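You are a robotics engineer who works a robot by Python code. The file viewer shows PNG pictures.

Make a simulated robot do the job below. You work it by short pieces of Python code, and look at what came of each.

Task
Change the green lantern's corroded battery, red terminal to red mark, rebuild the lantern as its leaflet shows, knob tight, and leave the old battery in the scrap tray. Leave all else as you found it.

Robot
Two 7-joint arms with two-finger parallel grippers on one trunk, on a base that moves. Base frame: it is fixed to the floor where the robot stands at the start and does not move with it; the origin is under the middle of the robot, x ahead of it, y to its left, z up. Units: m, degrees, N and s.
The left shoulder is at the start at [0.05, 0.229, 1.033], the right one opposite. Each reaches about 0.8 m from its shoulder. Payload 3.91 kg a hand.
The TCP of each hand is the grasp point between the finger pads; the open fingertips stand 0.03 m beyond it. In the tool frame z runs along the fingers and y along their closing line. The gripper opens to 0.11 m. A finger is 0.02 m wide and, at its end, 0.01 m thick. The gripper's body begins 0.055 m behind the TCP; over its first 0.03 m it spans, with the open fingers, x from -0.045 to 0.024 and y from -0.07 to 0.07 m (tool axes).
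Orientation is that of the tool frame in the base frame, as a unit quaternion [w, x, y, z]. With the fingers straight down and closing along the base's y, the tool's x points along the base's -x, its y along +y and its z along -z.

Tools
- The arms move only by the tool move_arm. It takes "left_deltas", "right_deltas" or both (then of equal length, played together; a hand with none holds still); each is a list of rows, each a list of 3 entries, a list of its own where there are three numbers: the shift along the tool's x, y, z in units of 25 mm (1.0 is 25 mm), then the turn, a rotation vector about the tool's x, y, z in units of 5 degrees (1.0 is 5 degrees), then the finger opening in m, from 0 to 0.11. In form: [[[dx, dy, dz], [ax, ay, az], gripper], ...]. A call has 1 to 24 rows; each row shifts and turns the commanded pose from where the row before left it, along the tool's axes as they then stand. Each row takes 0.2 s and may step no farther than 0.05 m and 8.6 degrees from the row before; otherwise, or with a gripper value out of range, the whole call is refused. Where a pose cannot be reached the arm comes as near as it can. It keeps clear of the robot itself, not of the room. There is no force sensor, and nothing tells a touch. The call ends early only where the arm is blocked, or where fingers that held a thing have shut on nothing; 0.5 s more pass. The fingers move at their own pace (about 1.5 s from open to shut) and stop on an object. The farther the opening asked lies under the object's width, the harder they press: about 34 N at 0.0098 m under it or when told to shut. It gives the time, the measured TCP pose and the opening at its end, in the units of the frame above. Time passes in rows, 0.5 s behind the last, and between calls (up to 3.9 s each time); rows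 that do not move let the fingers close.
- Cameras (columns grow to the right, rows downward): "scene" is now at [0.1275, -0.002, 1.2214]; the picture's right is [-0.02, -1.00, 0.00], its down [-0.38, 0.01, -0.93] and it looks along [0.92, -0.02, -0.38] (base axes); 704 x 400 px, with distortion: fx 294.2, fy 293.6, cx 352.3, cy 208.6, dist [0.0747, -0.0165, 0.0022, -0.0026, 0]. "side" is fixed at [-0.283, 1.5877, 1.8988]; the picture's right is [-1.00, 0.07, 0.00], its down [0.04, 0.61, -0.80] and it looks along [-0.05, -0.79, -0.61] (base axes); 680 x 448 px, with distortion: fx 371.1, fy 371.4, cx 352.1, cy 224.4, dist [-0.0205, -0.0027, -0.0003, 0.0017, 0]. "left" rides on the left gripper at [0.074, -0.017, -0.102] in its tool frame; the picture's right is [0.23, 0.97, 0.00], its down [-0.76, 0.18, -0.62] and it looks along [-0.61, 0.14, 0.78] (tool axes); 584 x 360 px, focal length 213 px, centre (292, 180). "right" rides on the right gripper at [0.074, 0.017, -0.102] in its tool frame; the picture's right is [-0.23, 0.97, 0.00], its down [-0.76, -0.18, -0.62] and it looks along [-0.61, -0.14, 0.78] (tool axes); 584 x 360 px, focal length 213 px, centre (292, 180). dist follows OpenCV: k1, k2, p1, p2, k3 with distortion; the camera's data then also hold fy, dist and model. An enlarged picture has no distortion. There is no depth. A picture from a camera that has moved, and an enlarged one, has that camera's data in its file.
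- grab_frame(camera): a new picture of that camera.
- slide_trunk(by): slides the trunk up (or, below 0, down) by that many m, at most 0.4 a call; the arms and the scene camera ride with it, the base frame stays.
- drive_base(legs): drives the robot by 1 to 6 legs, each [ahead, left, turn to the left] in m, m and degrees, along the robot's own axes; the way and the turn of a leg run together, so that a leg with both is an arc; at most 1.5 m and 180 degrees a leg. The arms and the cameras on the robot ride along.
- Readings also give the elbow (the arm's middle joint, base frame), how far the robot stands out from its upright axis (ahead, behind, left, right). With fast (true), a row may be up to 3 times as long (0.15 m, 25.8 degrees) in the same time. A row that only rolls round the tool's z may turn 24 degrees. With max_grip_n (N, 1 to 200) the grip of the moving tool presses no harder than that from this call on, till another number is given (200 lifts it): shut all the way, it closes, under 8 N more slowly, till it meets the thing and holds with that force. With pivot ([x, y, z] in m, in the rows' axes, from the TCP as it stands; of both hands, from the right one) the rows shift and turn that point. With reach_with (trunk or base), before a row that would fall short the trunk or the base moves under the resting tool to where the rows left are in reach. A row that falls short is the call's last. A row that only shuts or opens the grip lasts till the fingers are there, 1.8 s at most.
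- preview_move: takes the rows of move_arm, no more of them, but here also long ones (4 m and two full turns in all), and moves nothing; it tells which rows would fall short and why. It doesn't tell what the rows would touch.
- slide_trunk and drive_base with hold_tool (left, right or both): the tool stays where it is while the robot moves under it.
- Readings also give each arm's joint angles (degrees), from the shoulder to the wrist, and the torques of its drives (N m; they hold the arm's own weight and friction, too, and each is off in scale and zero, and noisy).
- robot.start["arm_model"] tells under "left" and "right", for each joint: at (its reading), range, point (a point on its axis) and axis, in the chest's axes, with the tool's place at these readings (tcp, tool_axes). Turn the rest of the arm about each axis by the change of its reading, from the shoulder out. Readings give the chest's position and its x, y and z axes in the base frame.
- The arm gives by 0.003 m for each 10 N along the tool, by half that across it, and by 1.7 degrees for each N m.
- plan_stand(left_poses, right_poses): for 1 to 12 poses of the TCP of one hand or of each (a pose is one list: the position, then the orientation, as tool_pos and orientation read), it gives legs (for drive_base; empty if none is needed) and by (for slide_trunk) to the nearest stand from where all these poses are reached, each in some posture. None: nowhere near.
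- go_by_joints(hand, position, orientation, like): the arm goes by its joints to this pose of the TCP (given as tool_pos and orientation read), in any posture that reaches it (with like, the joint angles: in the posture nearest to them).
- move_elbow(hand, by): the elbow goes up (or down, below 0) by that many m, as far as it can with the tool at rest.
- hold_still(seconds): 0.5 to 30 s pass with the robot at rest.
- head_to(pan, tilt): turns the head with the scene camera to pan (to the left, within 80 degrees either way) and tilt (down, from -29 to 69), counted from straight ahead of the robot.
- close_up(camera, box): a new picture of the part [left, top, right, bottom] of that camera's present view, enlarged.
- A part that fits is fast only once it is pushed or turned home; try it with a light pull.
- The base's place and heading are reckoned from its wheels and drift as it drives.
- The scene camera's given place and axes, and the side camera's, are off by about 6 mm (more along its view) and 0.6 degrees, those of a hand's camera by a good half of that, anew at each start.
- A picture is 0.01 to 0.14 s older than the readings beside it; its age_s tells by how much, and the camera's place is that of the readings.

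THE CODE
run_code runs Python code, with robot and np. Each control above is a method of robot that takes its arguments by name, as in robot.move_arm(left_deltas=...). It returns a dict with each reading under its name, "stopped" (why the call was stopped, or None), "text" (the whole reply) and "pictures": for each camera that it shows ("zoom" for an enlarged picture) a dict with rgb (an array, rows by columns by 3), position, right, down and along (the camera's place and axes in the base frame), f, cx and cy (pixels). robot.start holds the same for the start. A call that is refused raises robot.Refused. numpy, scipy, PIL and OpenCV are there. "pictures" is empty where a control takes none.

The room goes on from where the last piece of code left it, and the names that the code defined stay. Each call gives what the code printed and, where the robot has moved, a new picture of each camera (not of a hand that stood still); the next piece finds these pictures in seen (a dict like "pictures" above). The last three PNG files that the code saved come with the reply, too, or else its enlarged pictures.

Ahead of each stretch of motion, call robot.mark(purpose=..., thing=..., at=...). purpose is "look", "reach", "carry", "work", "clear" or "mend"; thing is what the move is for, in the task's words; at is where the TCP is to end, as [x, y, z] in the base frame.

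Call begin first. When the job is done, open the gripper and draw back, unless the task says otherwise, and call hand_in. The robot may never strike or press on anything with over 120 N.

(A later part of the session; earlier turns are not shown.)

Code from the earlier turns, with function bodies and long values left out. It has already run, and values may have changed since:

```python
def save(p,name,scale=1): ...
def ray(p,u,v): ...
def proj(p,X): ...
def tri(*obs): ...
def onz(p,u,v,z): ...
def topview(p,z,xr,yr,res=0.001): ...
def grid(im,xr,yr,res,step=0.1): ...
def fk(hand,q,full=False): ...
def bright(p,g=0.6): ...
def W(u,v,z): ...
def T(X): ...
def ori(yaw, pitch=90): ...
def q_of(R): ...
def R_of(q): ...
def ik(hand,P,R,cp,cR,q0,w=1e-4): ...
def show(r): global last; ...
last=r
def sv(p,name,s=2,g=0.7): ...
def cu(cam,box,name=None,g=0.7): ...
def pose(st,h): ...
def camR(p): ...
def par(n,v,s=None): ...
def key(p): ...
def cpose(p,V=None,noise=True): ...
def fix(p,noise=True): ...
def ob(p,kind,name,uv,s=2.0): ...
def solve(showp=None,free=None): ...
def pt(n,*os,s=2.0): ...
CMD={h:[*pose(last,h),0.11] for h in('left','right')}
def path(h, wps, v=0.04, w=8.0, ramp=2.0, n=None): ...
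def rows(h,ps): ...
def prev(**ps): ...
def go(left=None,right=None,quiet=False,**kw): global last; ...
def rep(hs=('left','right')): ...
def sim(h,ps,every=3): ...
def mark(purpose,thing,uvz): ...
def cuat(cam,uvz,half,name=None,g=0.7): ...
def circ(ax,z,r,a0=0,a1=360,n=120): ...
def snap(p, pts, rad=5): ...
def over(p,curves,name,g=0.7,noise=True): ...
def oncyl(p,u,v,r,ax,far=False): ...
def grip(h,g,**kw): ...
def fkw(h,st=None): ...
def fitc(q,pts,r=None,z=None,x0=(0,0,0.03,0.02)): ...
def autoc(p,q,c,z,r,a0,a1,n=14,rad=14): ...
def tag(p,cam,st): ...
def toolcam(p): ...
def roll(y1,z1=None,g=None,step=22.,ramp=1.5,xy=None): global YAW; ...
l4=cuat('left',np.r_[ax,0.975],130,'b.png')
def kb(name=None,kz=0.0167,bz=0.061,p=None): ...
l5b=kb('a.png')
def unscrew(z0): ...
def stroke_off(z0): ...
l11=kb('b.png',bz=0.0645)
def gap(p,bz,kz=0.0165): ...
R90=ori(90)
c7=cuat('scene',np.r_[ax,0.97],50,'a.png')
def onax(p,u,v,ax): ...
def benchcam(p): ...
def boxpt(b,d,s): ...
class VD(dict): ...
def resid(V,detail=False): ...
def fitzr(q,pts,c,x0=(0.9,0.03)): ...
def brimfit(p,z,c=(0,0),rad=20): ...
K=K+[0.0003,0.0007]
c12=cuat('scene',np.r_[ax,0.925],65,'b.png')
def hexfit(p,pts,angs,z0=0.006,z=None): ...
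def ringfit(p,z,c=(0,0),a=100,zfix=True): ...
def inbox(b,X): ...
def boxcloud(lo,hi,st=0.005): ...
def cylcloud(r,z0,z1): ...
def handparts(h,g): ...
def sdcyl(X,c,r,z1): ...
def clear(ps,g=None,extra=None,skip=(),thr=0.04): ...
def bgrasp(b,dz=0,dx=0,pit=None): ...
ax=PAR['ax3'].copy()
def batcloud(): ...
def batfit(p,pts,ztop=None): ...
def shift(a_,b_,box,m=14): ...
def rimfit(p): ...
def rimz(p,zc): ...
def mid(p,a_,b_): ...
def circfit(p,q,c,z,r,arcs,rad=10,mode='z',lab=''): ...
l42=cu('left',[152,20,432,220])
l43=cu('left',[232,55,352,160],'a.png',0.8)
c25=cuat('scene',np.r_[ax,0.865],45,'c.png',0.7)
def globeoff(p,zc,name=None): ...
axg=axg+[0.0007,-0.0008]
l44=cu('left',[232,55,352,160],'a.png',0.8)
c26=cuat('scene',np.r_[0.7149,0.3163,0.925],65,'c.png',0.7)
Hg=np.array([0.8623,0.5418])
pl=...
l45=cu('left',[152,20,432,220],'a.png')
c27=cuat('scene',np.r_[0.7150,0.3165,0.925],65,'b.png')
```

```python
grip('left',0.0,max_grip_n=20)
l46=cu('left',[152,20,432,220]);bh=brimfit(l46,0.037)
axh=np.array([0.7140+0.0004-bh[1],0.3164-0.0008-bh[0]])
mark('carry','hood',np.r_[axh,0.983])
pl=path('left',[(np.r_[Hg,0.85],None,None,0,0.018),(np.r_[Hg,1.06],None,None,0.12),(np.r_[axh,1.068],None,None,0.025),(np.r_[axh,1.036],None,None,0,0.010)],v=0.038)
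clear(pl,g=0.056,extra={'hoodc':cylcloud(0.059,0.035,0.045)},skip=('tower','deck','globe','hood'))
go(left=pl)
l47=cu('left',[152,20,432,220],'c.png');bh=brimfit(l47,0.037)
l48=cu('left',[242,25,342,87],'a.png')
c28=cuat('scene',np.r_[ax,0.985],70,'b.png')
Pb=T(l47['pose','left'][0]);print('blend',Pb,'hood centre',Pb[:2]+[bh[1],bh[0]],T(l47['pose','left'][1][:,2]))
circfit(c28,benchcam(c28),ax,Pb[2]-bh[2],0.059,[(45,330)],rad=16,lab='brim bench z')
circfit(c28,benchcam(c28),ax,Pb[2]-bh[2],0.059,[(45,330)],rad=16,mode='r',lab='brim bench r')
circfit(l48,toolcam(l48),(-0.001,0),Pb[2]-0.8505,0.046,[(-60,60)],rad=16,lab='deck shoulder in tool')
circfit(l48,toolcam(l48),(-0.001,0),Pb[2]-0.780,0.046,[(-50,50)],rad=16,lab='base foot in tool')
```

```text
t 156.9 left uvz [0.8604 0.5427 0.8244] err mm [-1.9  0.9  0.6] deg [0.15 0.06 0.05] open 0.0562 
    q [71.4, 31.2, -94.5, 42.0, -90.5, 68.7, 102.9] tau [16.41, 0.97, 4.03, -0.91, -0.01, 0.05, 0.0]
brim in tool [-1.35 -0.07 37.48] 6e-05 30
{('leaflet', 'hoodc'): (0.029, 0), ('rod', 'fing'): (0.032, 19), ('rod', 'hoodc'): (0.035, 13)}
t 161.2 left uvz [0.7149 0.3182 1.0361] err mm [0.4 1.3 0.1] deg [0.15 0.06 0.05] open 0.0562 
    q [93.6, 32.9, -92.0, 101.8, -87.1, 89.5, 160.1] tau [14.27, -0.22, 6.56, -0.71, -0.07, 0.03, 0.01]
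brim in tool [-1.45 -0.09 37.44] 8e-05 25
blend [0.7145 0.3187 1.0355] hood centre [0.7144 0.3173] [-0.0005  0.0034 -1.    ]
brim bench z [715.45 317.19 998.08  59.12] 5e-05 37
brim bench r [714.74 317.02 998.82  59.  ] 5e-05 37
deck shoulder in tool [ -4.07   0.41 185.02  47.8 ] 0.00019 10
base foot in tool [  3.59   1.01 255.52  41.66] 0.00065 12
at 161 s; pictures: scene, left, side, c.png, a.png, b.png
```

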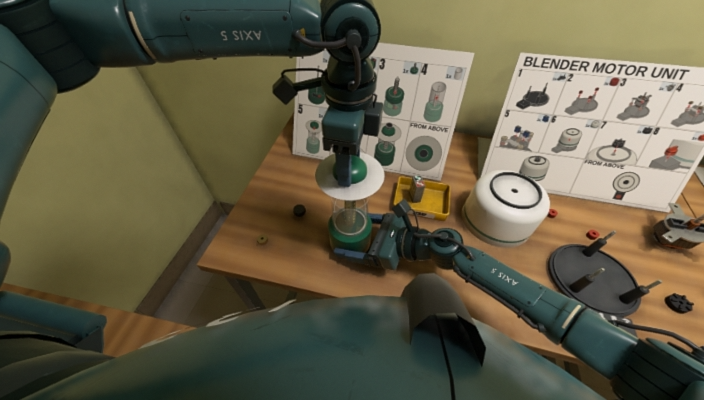

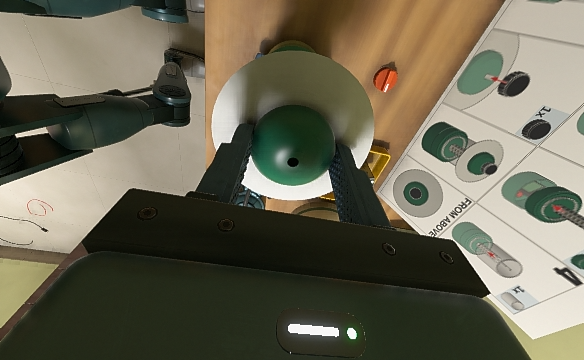

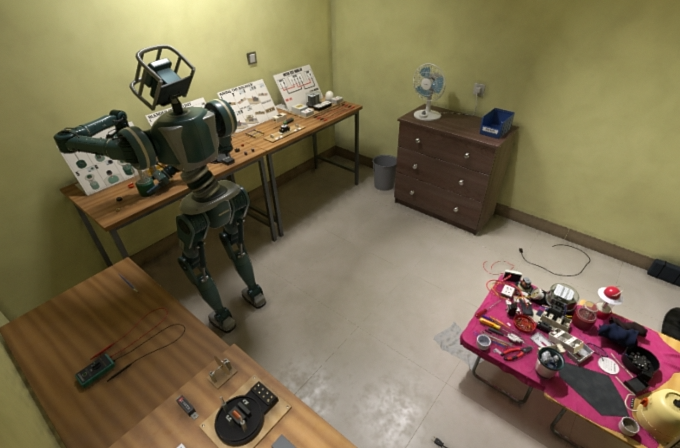

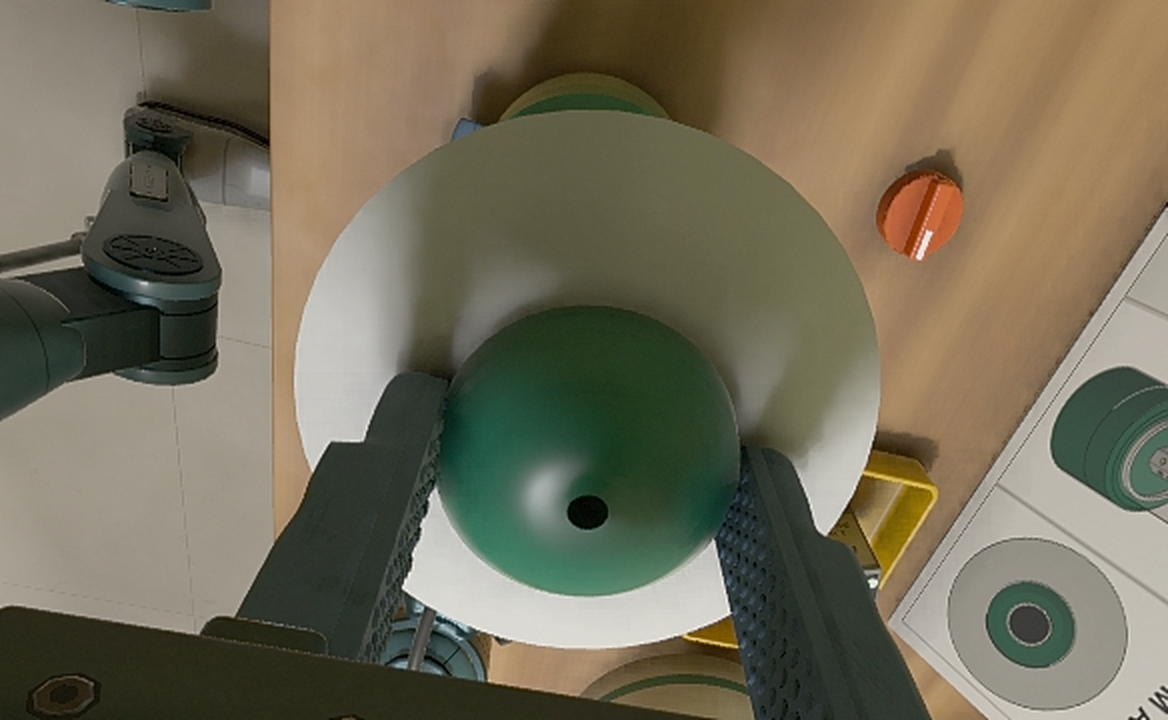

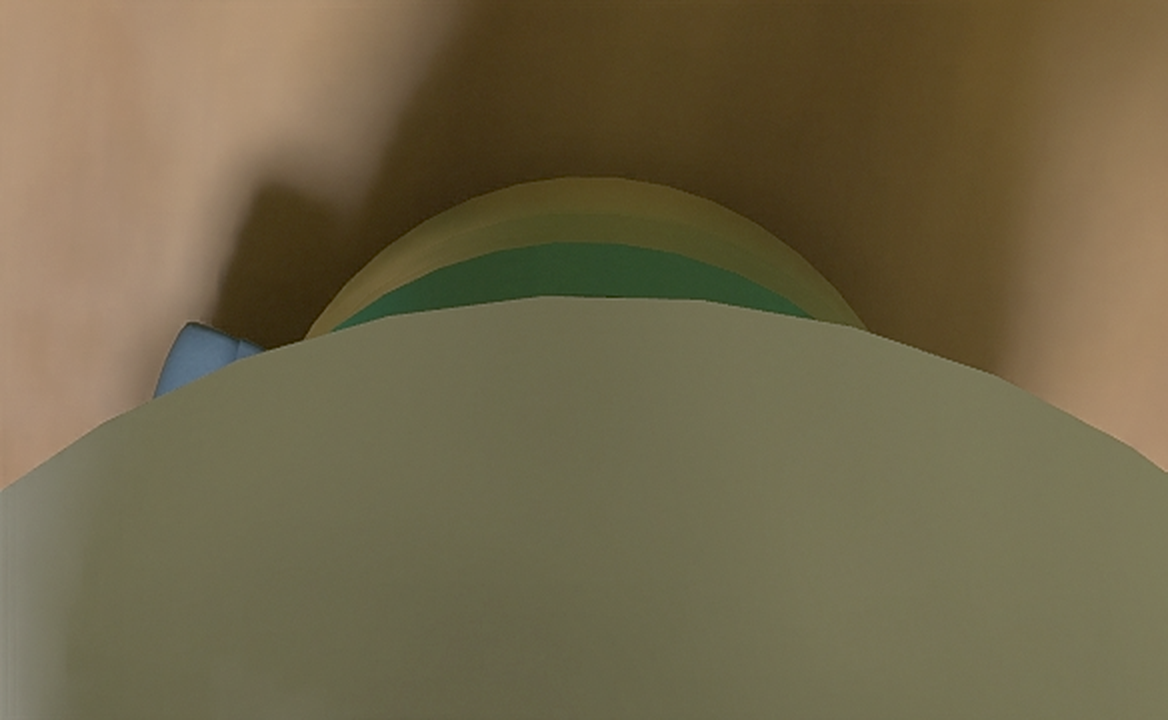

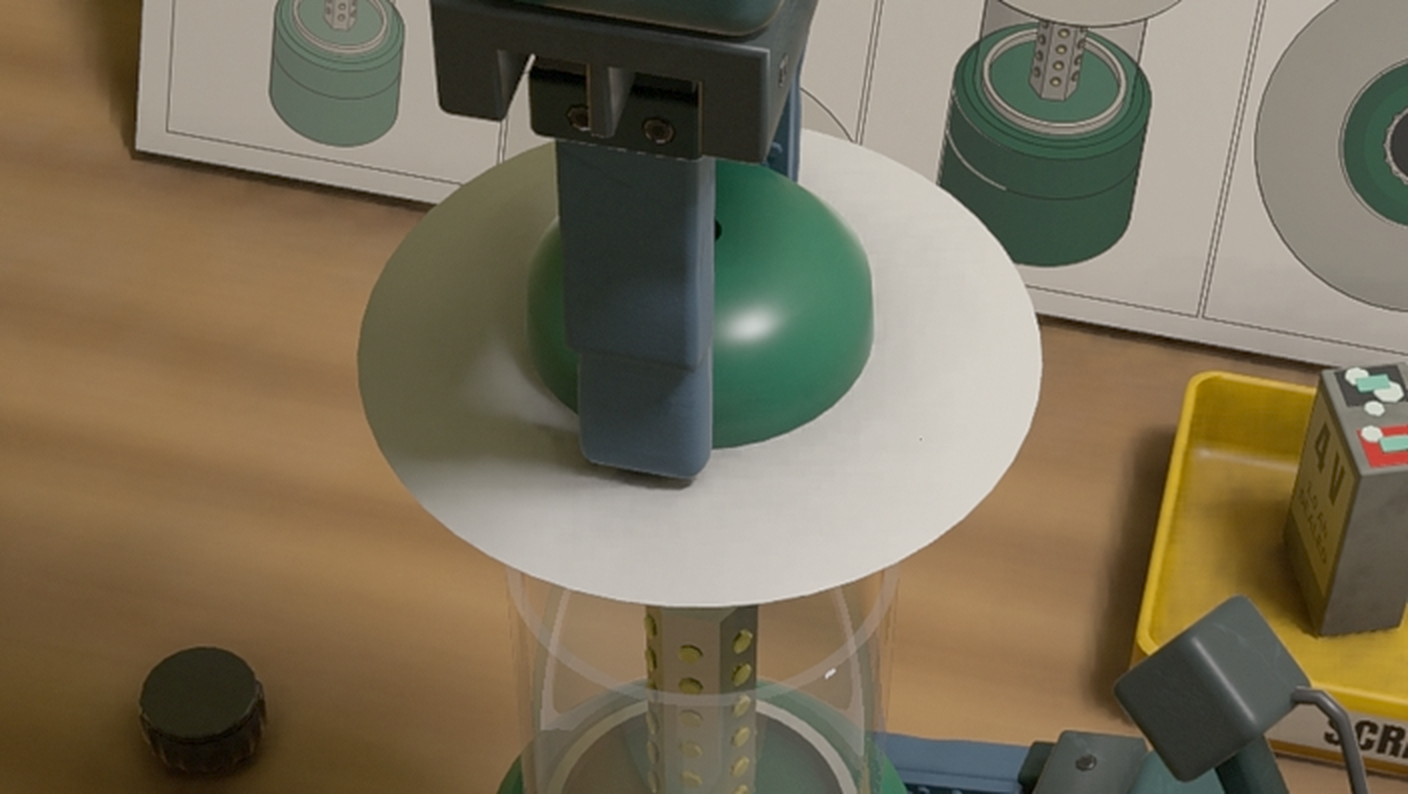

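```python
axh=axh+[-0.0001,-0.0005]
mark('work','hood',np.r_[axh,0.983])
def free_(): 
    t=last['left_joint torques'];ez=T(pose(last,'left')[0]-CMD['left'][0])[2];return t[0]+t[2]>18.5 and ez<0.002
for zs in [(1.034,1.0305,1.027,1.0235,1.020),(1.014,1.007,1.001,0.997),(0.9925,0.988,0.9845,0.9815,0.9805)]:
    go(left=[(W(*axh,z),R90,0.0) for z in zs])
    l49=cu('left',[152,20,432,220],'a.png');b=brimfit(l49,0.037)
    if not free_() or abs(b[2]-bh[2])>0.001: break
c29=cuat('scene',np.r_[0.7151,0.3165,0.97],50,'b.png')
circfit(c29,benchcam(c29),ax,0.9457,0.059,[(50,130),(250,330)],rad=16,lab='brim bench z')
s14=cu('side',[120,155,170,200],'c.png')
```

```text
t 162.6 left uvz [0.7136 0.3168 1.0194] err mm [-0.7  0.3 -0.6] deg [0.15 0.06 0.05] open 0.0562 
    q [92.0, 32.8, -92.9, 102.0, -88.8, 88.0, 160.4] tau [14.19, -0.7, 6.74, -0.84, -0.08, 0.04, 0.02]
brim in tool [-1.45 -0.07 37.46] 7e-05 26
t 163.7 left uvz [0.7145 0.3169 0.9963] err mm [ 0.1  0.4 -0.7] deg [0.15 0.06 0.05] open 0.0562 
    q [89.7, 32.7, -94.2, 101.7, -91.2, 86.0, 160.4] tau [14.43, -0.4, 6.67, -0.46, -0.09, 0.03, 0.03]
brim in tool [-1.46 -0.1  37.39] 8e-05 28
t 164.9 left uvz [0.7138 0.3172 0.9843] err mm [-0.6  0.7  3.8] deg [0.15 0.06 0.05] open 0.0562 
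    q [89.0, 32.6, -96.0, 101.4, -92.2, 83.9, 160.3] tau [11.29, -0.86, 4.85, -0.97, -0.24, -0.15, 0.01]
brim in tool [-1.44 -0.1  37.43] 8e-05 25
brim bench z [714.88 317.12 945.7   59.06] 4e-05 20
at 165 s; pictures: scene, left, side, a.png, b.png, c.png
```

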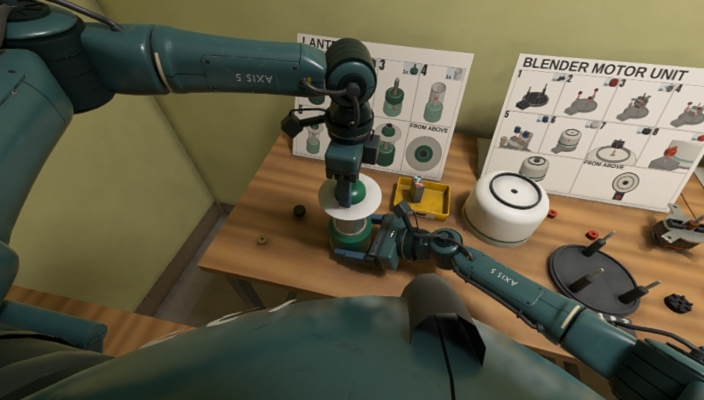

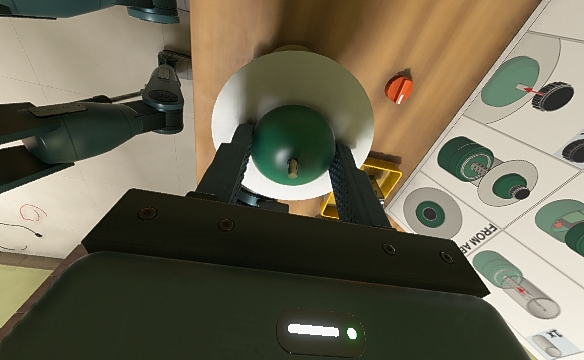

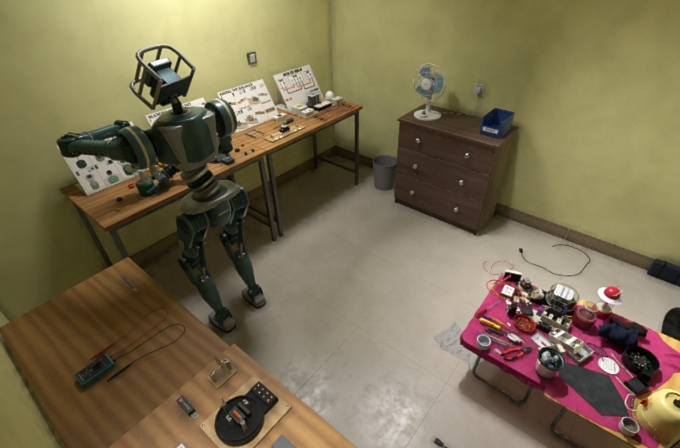

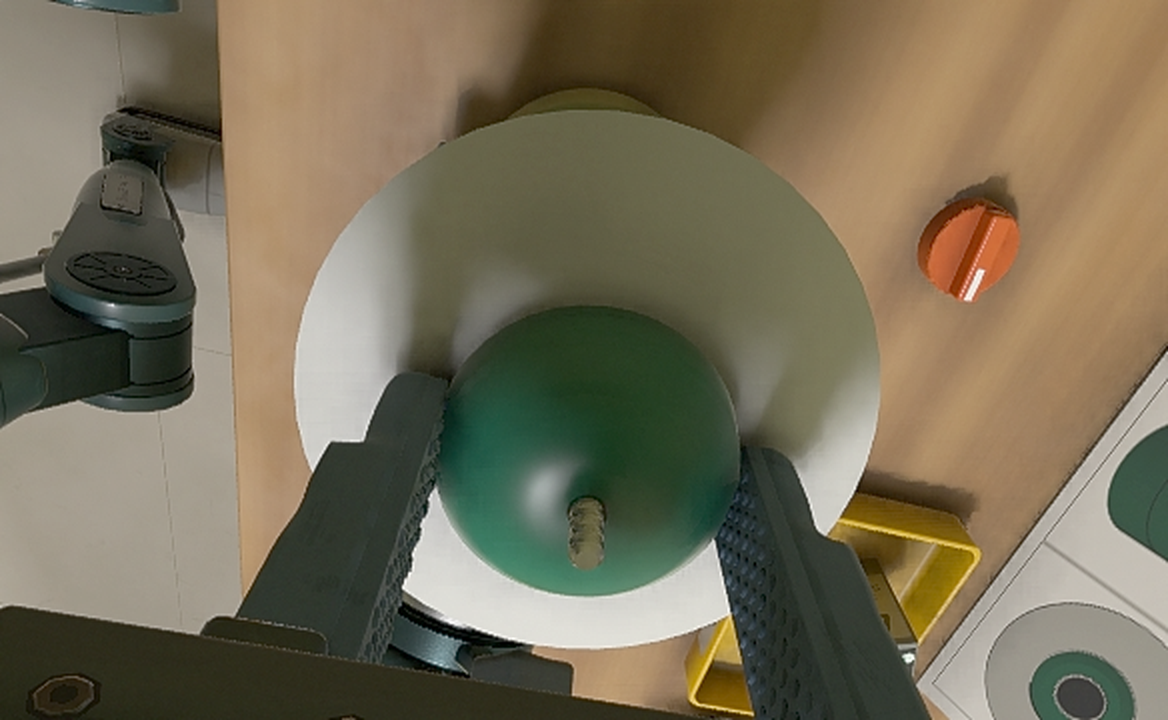

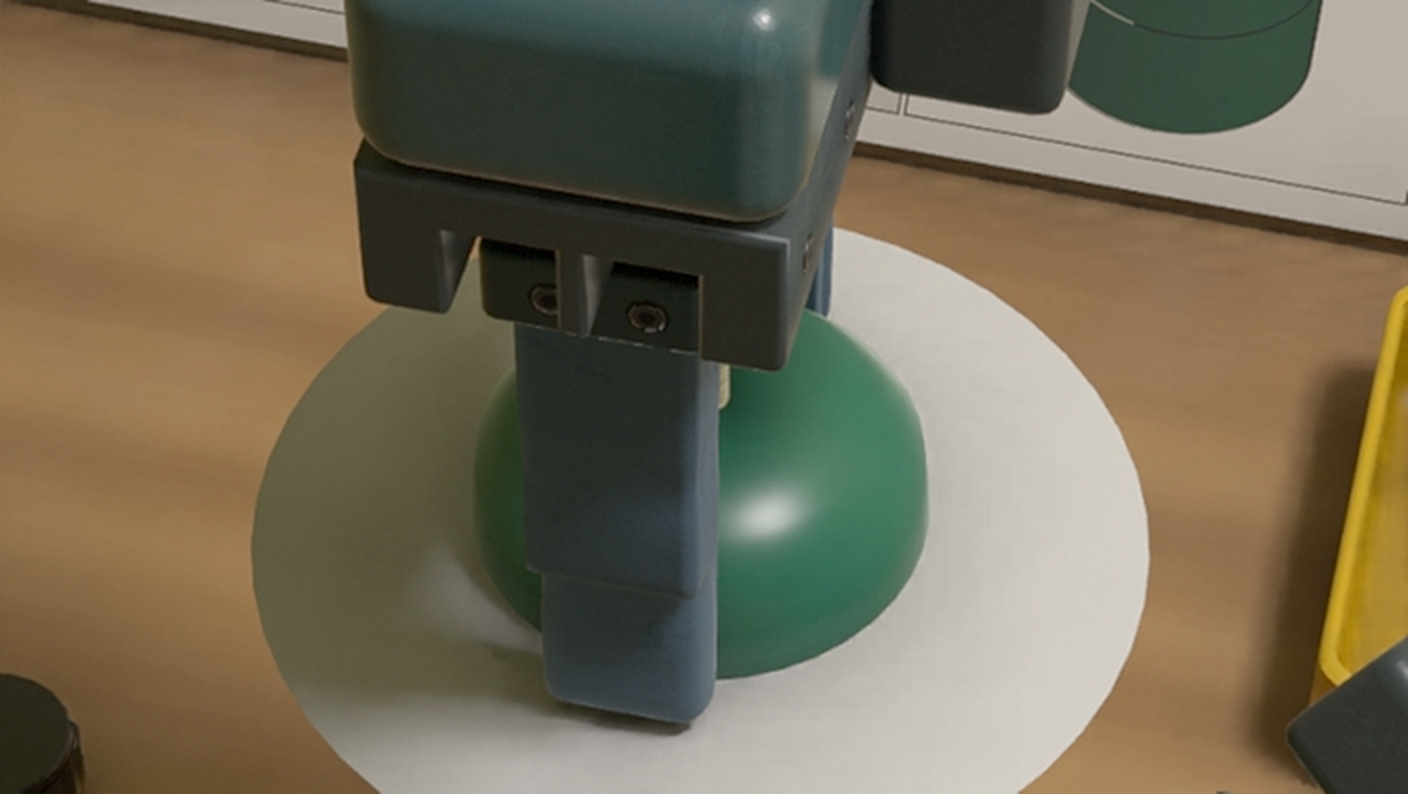

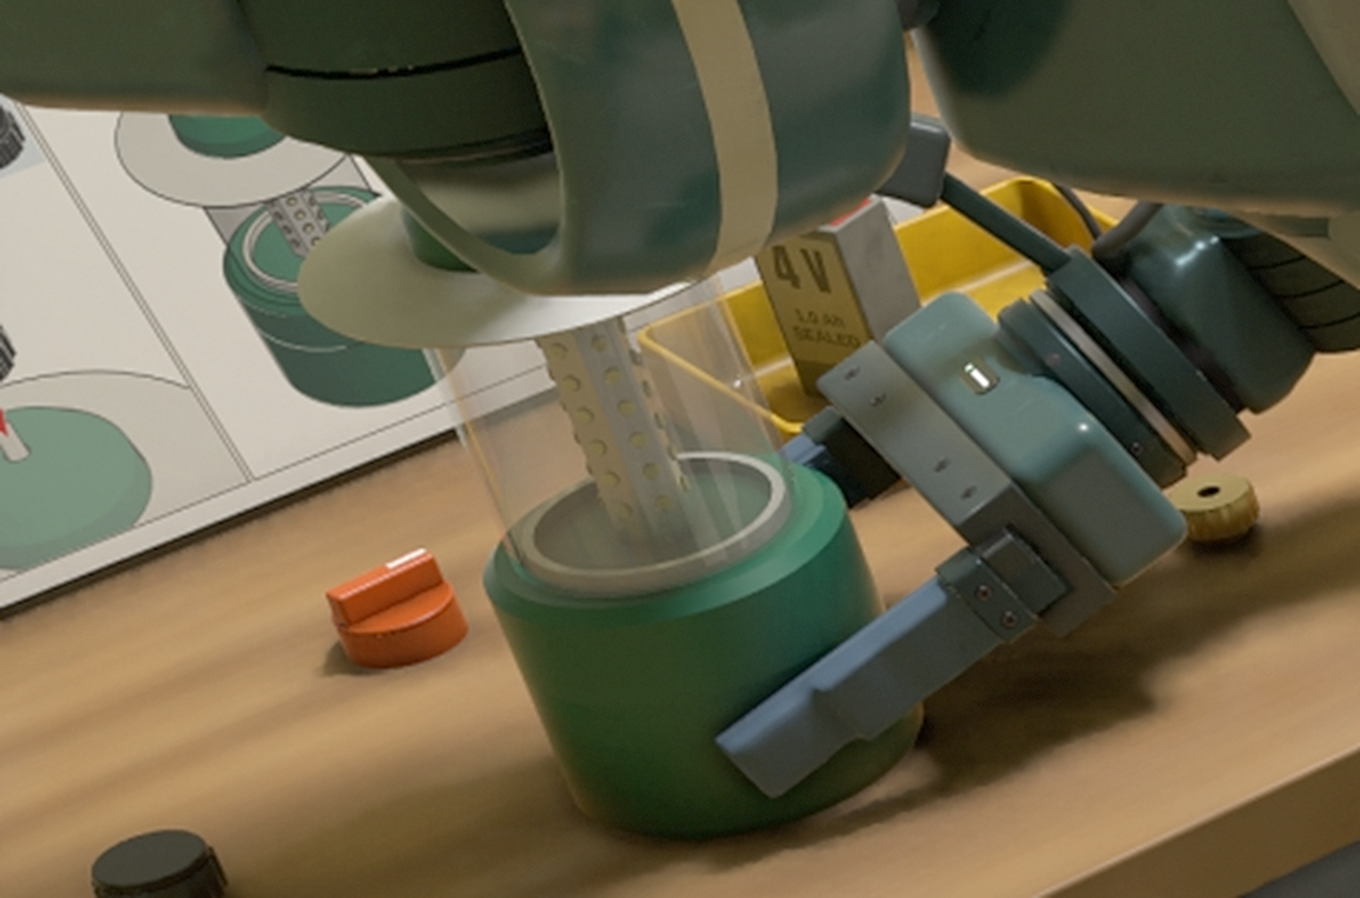

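```python
kc=circfit(c27,benchcam(c27),K,0.7977,0.0141,[(-90,130)],rad=12,lab='knob top bench');print(K)
Kg=(kc[:2]+K+[0,-0.0006])/2+[0.0006,-0.0008]
mark('clear','hood',np.r_[axh,1.03])
go(left=[(W(*axh,0.9835),R90,0.074)]*2,quiet=True)
mark('reach','knob',np.r_[Kg,0.8143])
pl=path('left',[(np.r_[axh,1.035],None,None,0.025,0.025),(np.r_[Kg,1.025],None,0.05,0.07),(np.r_[Kg,0.845],None,0.043),(np.r_[Kg,0.8145],None,None,0,0.013)])
go(left=pl)
l50=cu('left',[172,38,412,186],'a.png');kk=circfit(l50,toolcam(l50),(0,0),0.0166,0.0141,[(115,245)],rad=16,lab='knob in tool')
c30=cuat('scene',np.r_[0.7151,0.3165,0.97],50,'b.png');print(shift(c7,c30,(670,300,740,350)),shift(c7,c30,(900,250,1160,780)))
```

```text
knob top bench [764.68 455.01 797.7   14.07] 5e-05 22
[0.7653 0.4557]
t 169.0 left uvz [0.7647 0.4556 0.8154] err mm [-0.9  1.3  0.9] deg [-0.16  0.2  -0.2 ] open 0.0427 
    q [72.2, 41.0, -101.3, 80.2, -100.0, 65.5, 133.8] tau [14.05, 1.12, 5.64, 0.15, -0.07, 0.01, 0.04]
knob in tool [-0.28  0.2  16.6  13.87] 6e-05 16
(array([ 0.7, -3.1]), 1.0) (array([-4.5, -4.9]), 1.0)
at 169 s; pictures: scene, left, side, a.png, b.png
```

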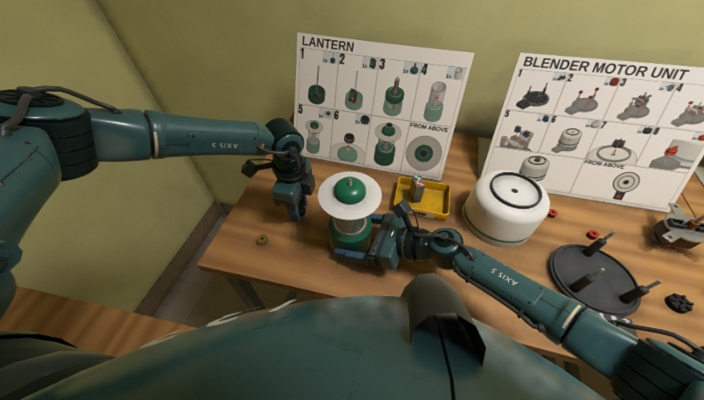

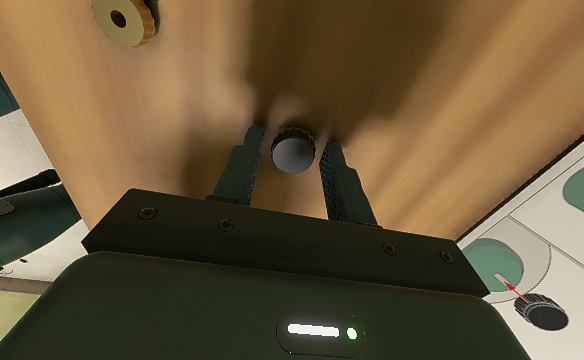

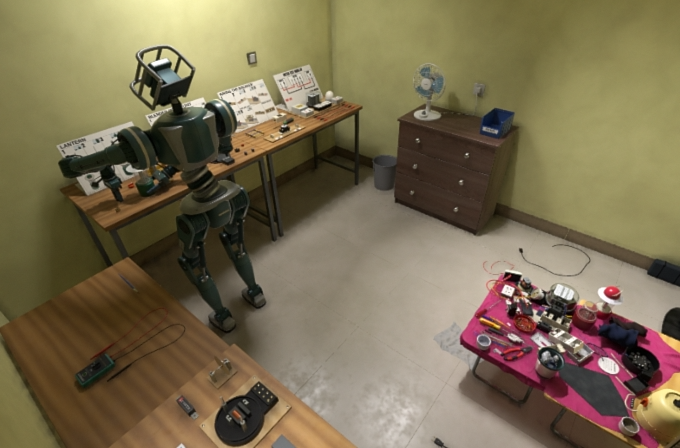

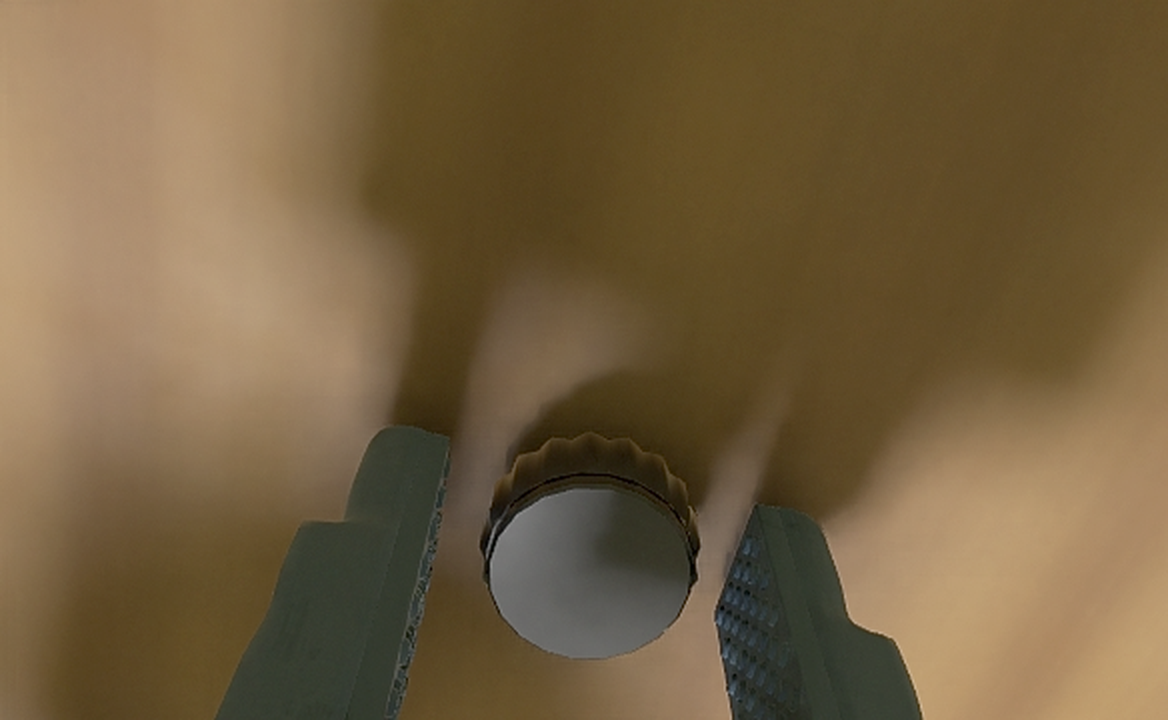

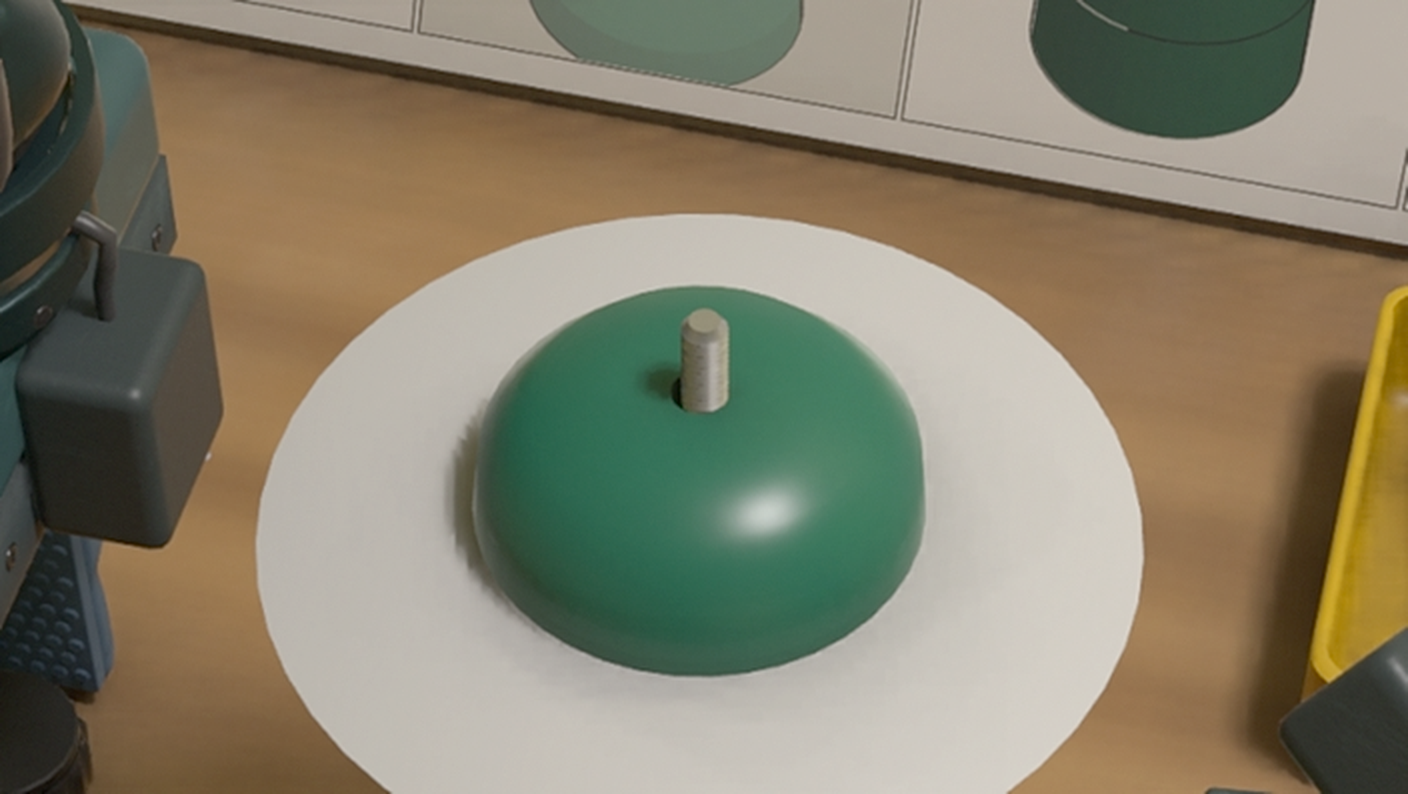

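```python
grip('left',0.0,max_grip_n=200)
l51=cu('left',[172,38,412,186]);kk=circfit(l51,toolcam(l51),(0,0),0.0173,0.0141,[(125,235)],rad=12,lab='knob in tool')
axk=np.array([0.7146,0.3157])
mark('carry','knob',np.r_[axk,1.011])
pl=path('left',[(np.r_[Kg,0.84],None,None,0,0.018),(np.r_[Kg,1.04],None,None,0.07),(np.r_[axk,1.052],ori(96),None,0.022),(np.r_[axk,1.0255],None,None,0,0.009)],v=0.038)
go(left=pl);YAW=456.
l52=cu('left',[172,38,412,186],'a.png');kk=circfit(l52,toolcam(l52),(0,0),0.0173,0.0141,[(125,235)],rad=12,lab='knob in tool');b=brimfit(l52,0.0795)
print(T(l52['pose','left'][0]))
c31=cuat('scene',np.r_[0.7151,0.3165,0.97],50,'b.png')
```

```text
t 169.8 left uvz [0.7647 0.4556 0.8154] err mm [-0.8  1.4  0.9] deg [-0.12  0.3   0.31] open 0.028 
    q [72.2, 41.0, -101.2, 80.2, -100.1, 65.5, 134.3] tau [14.04, 0.64, 5.73, 0.12, -0.01, 0.1, 0.05]
knob in tool [-0.64  0.33 17.3  14.05] 6e-05 13
t 173.3 left uvz [0.7135 0.3174 1.0255] err mm [-1.1  1.7  0. ] deg [-0.21  0.08  0.  ] open 0.028 
    q [93.2, 32.8, -93.5, 101.8, -87.5, 87.6, 166.1] tau [13.84, 0.21, 6.41, -0.41, -0.11, -0.01, 0.06]
knob in tool [-0.89 -0.01 17.3  13.98] 5e-05 13
brim in tool [ 0.38  0.49 78.95] 3e-05 21
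[0.7135 0.3172 1.0253]
at 173 s; pictures: scene, left, side, a.png, b.png
```

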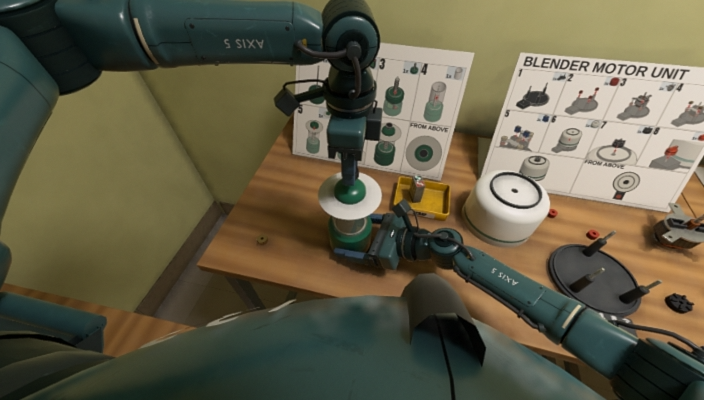

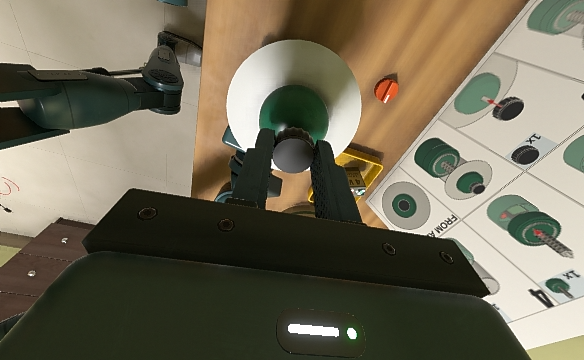

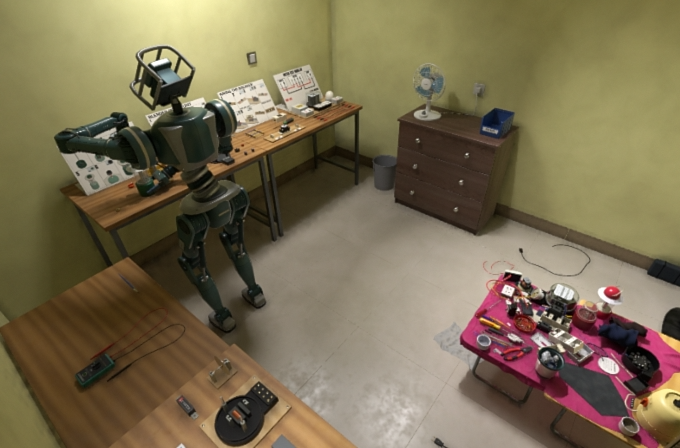

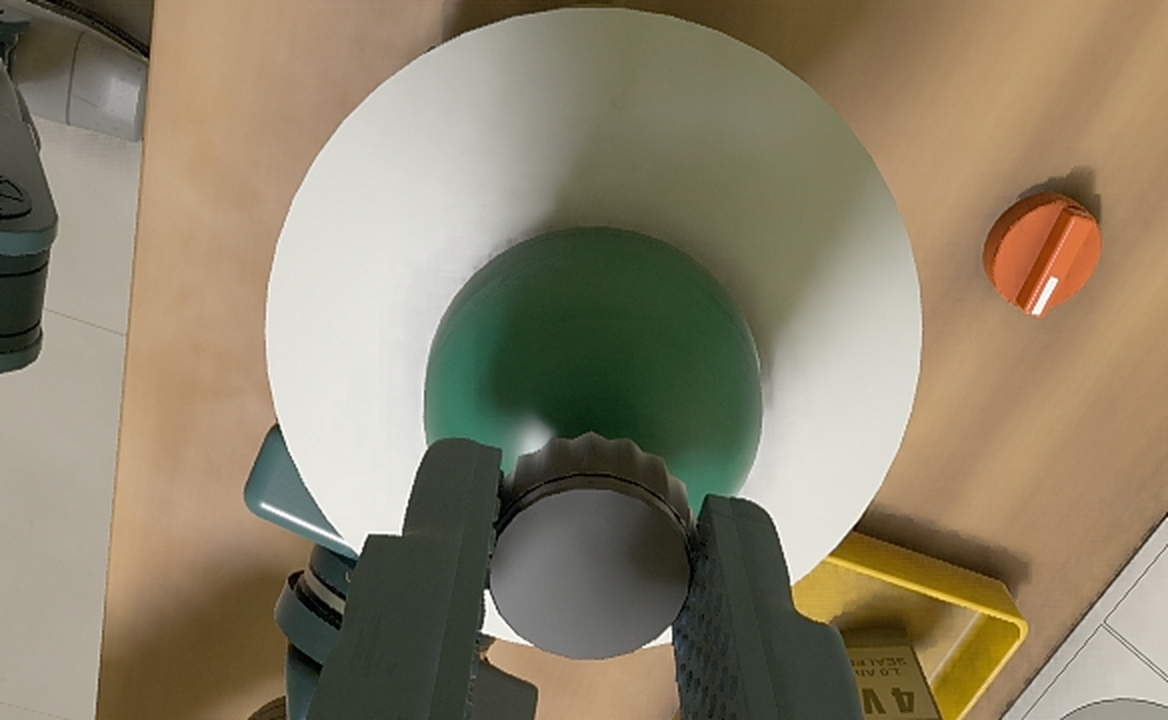

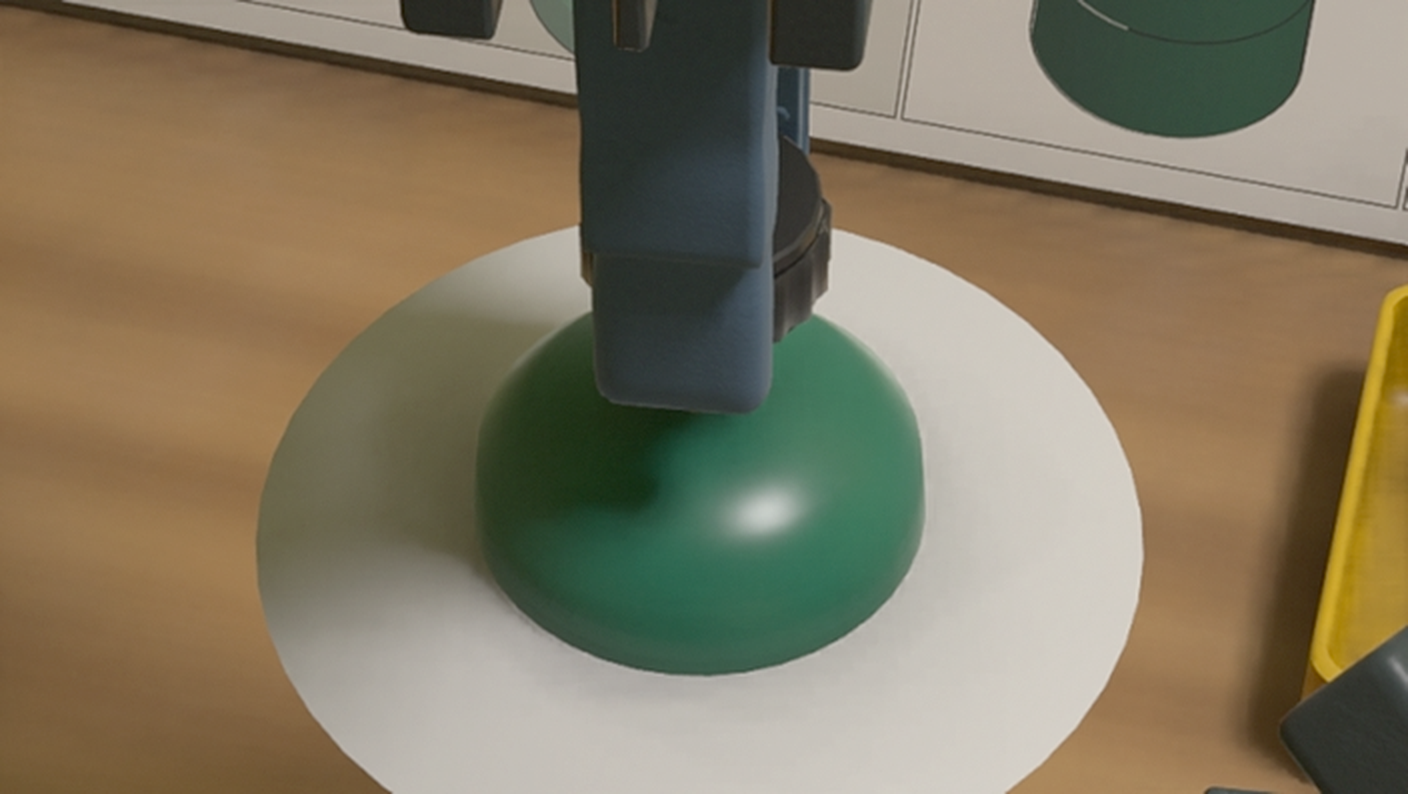

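```python
axk=axk+[0.0002,0.0003]
mark('work','knob',np.r_[axk,1.0065])
go(left=[(W(*axk,z),ori(96),0.0) for z in (1.0235,1.0205,1.0175,1.0150)])
if free_():
    go(left=[(W(*axk,z),ori(96),0.0) for z in (1.0125,1.0105,1.0095)])
l53=cu('left',[172,38,412,186],'a.png');b=brimfit(l53,0.0655);print(shift(l52,l53,(500,470,690,670)))
for p,z in [(l4,.06),(l5b,.061),(l11,.0645)]: brimfit(p,z)
print(shift(l11,l53,(500,570,680,670)))
c32=cuat('scene',np.r_[0.7151,0.3165,0.97],50,'b.png')
```

```text
t 174.3 left uvz [0.7141 0.3169 1.0138] err mm [-0.7  0.9 -1.2] deg [-0.21  0.08  0.  ] open 0.028 
    q [92.3, 32.8, -94.0, 101.7, -88.5, 86.7, 166.1] tau [14.0, -0.85, 6.57, -0.76, -0.03, 0.04, 0.02]
t 175.2 left uvz [0.713  0.3172 1.0104] err mm [-1.8  1.2  0.9] deg [-0.21  0.08  0.  ] open 0.028 
    q [91.8, 32.9, -94.3, 101.8, -88.9, 86.3, 166.2] tau [12.78, -0.97, 5.71, -0.82, 0.05, 0.15, 0.04]
brim in tool [-0.07  0.38 65.02] 4e-05 28
(array([-0.1,  0.1]), 0.92)
brim in tool [-1.08 -0.15 59.97] 4e-05 16
brim in tool [-0.96  0.01 60.58] 4e-05 28
brim in tool [-0.3   0.09 64.1 ] 4e-05 28
(array([-0.3,  0.1]), 0.99)
at 175 s; pictures: scene, left, side, a.png, b.png
```

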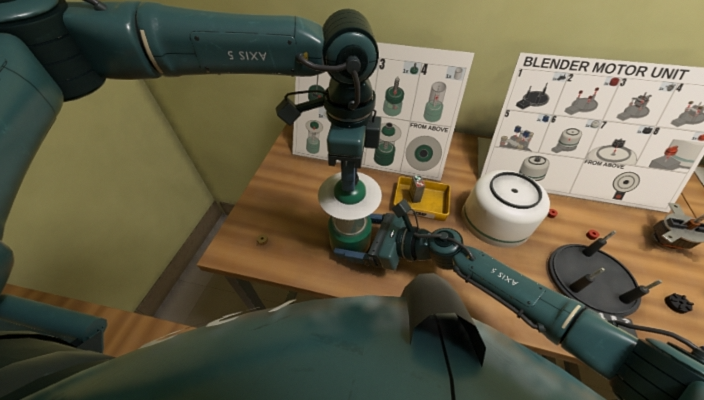

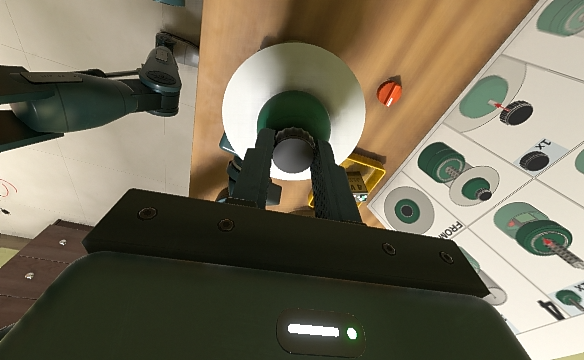

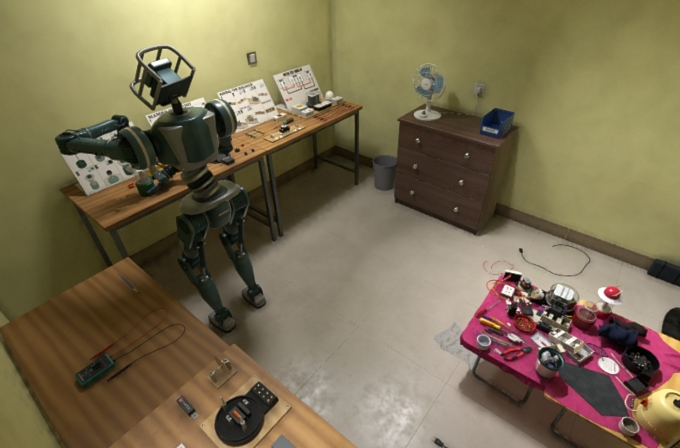

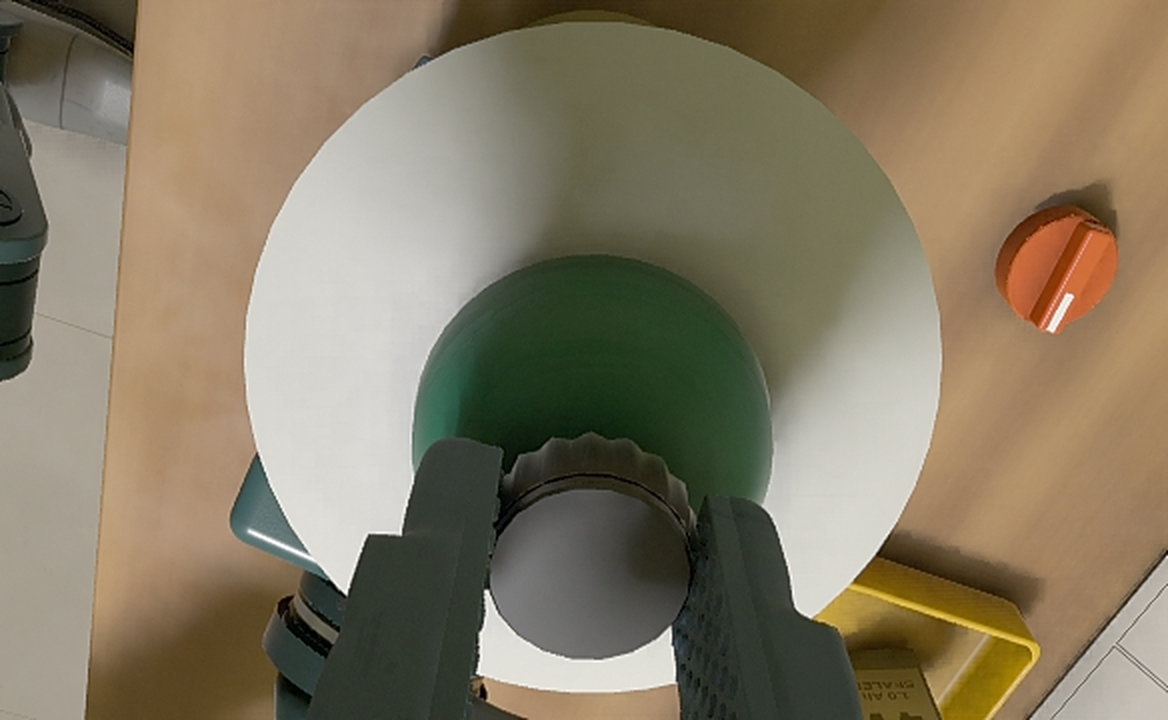

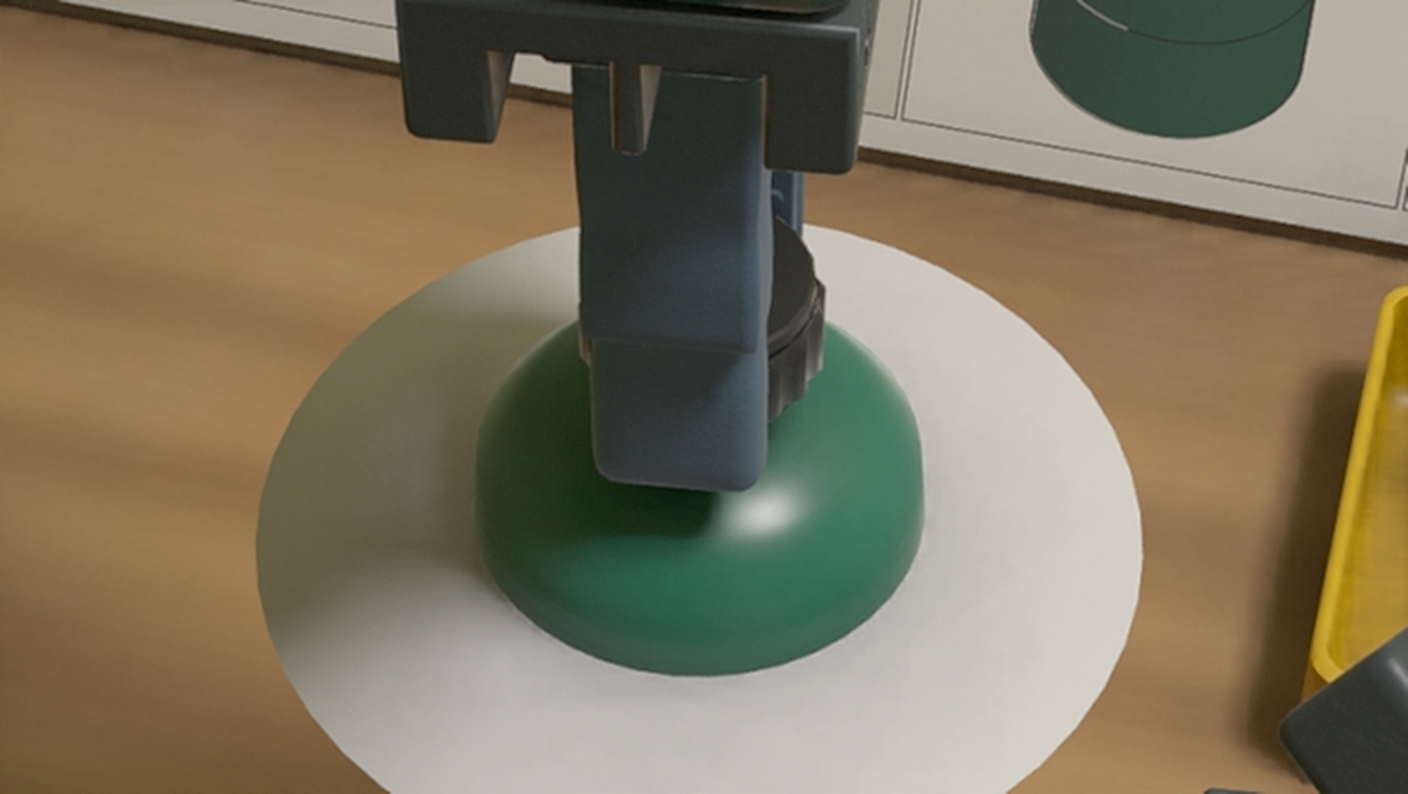

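```python
go(left=roll(124,1.0080))
l54=cu('left',[172,38,412,186],'a.png');b=brimfit(l54,0.064);print(shift(l53,l54,(500,570,680,670)));rep(['right'])
r23=cu('right',[78,0,478,247],'b.png',0.7)
```

```text
t 179.0 left uvz [0.7137 0.3161 1.0103] err mm [-1.1  0.1  2.3] deg [-0.34  0.04 -0.19] open 0.028 
    q [91.4, 33.0, -94.0, 102.0, -89.4, 86.3, -166.0] tau [12.5, -0.23, 4.35, -0.79, -0.01, 0.4, -0.01]
brim in tool [-0.14  0.58 63.88] 4e-05 28
(array([0.1, 0.1]), 0.96)
t 179.0 right uvz [0.7111 0.2997 0.8142] err mm [-1.2 -0.5  0. ] deg [-0.09  0.16  0.12] open 0.0909 
    q [37.5, 17.7, -72.8, 72.0, -59.4, 26.8, -86.4] tau [12.07, -2.7, 4.85, 4.85, 0.54, 0.06, -0.08]
at 179 s; pictures: scene, left, side, a.png, b.png
```

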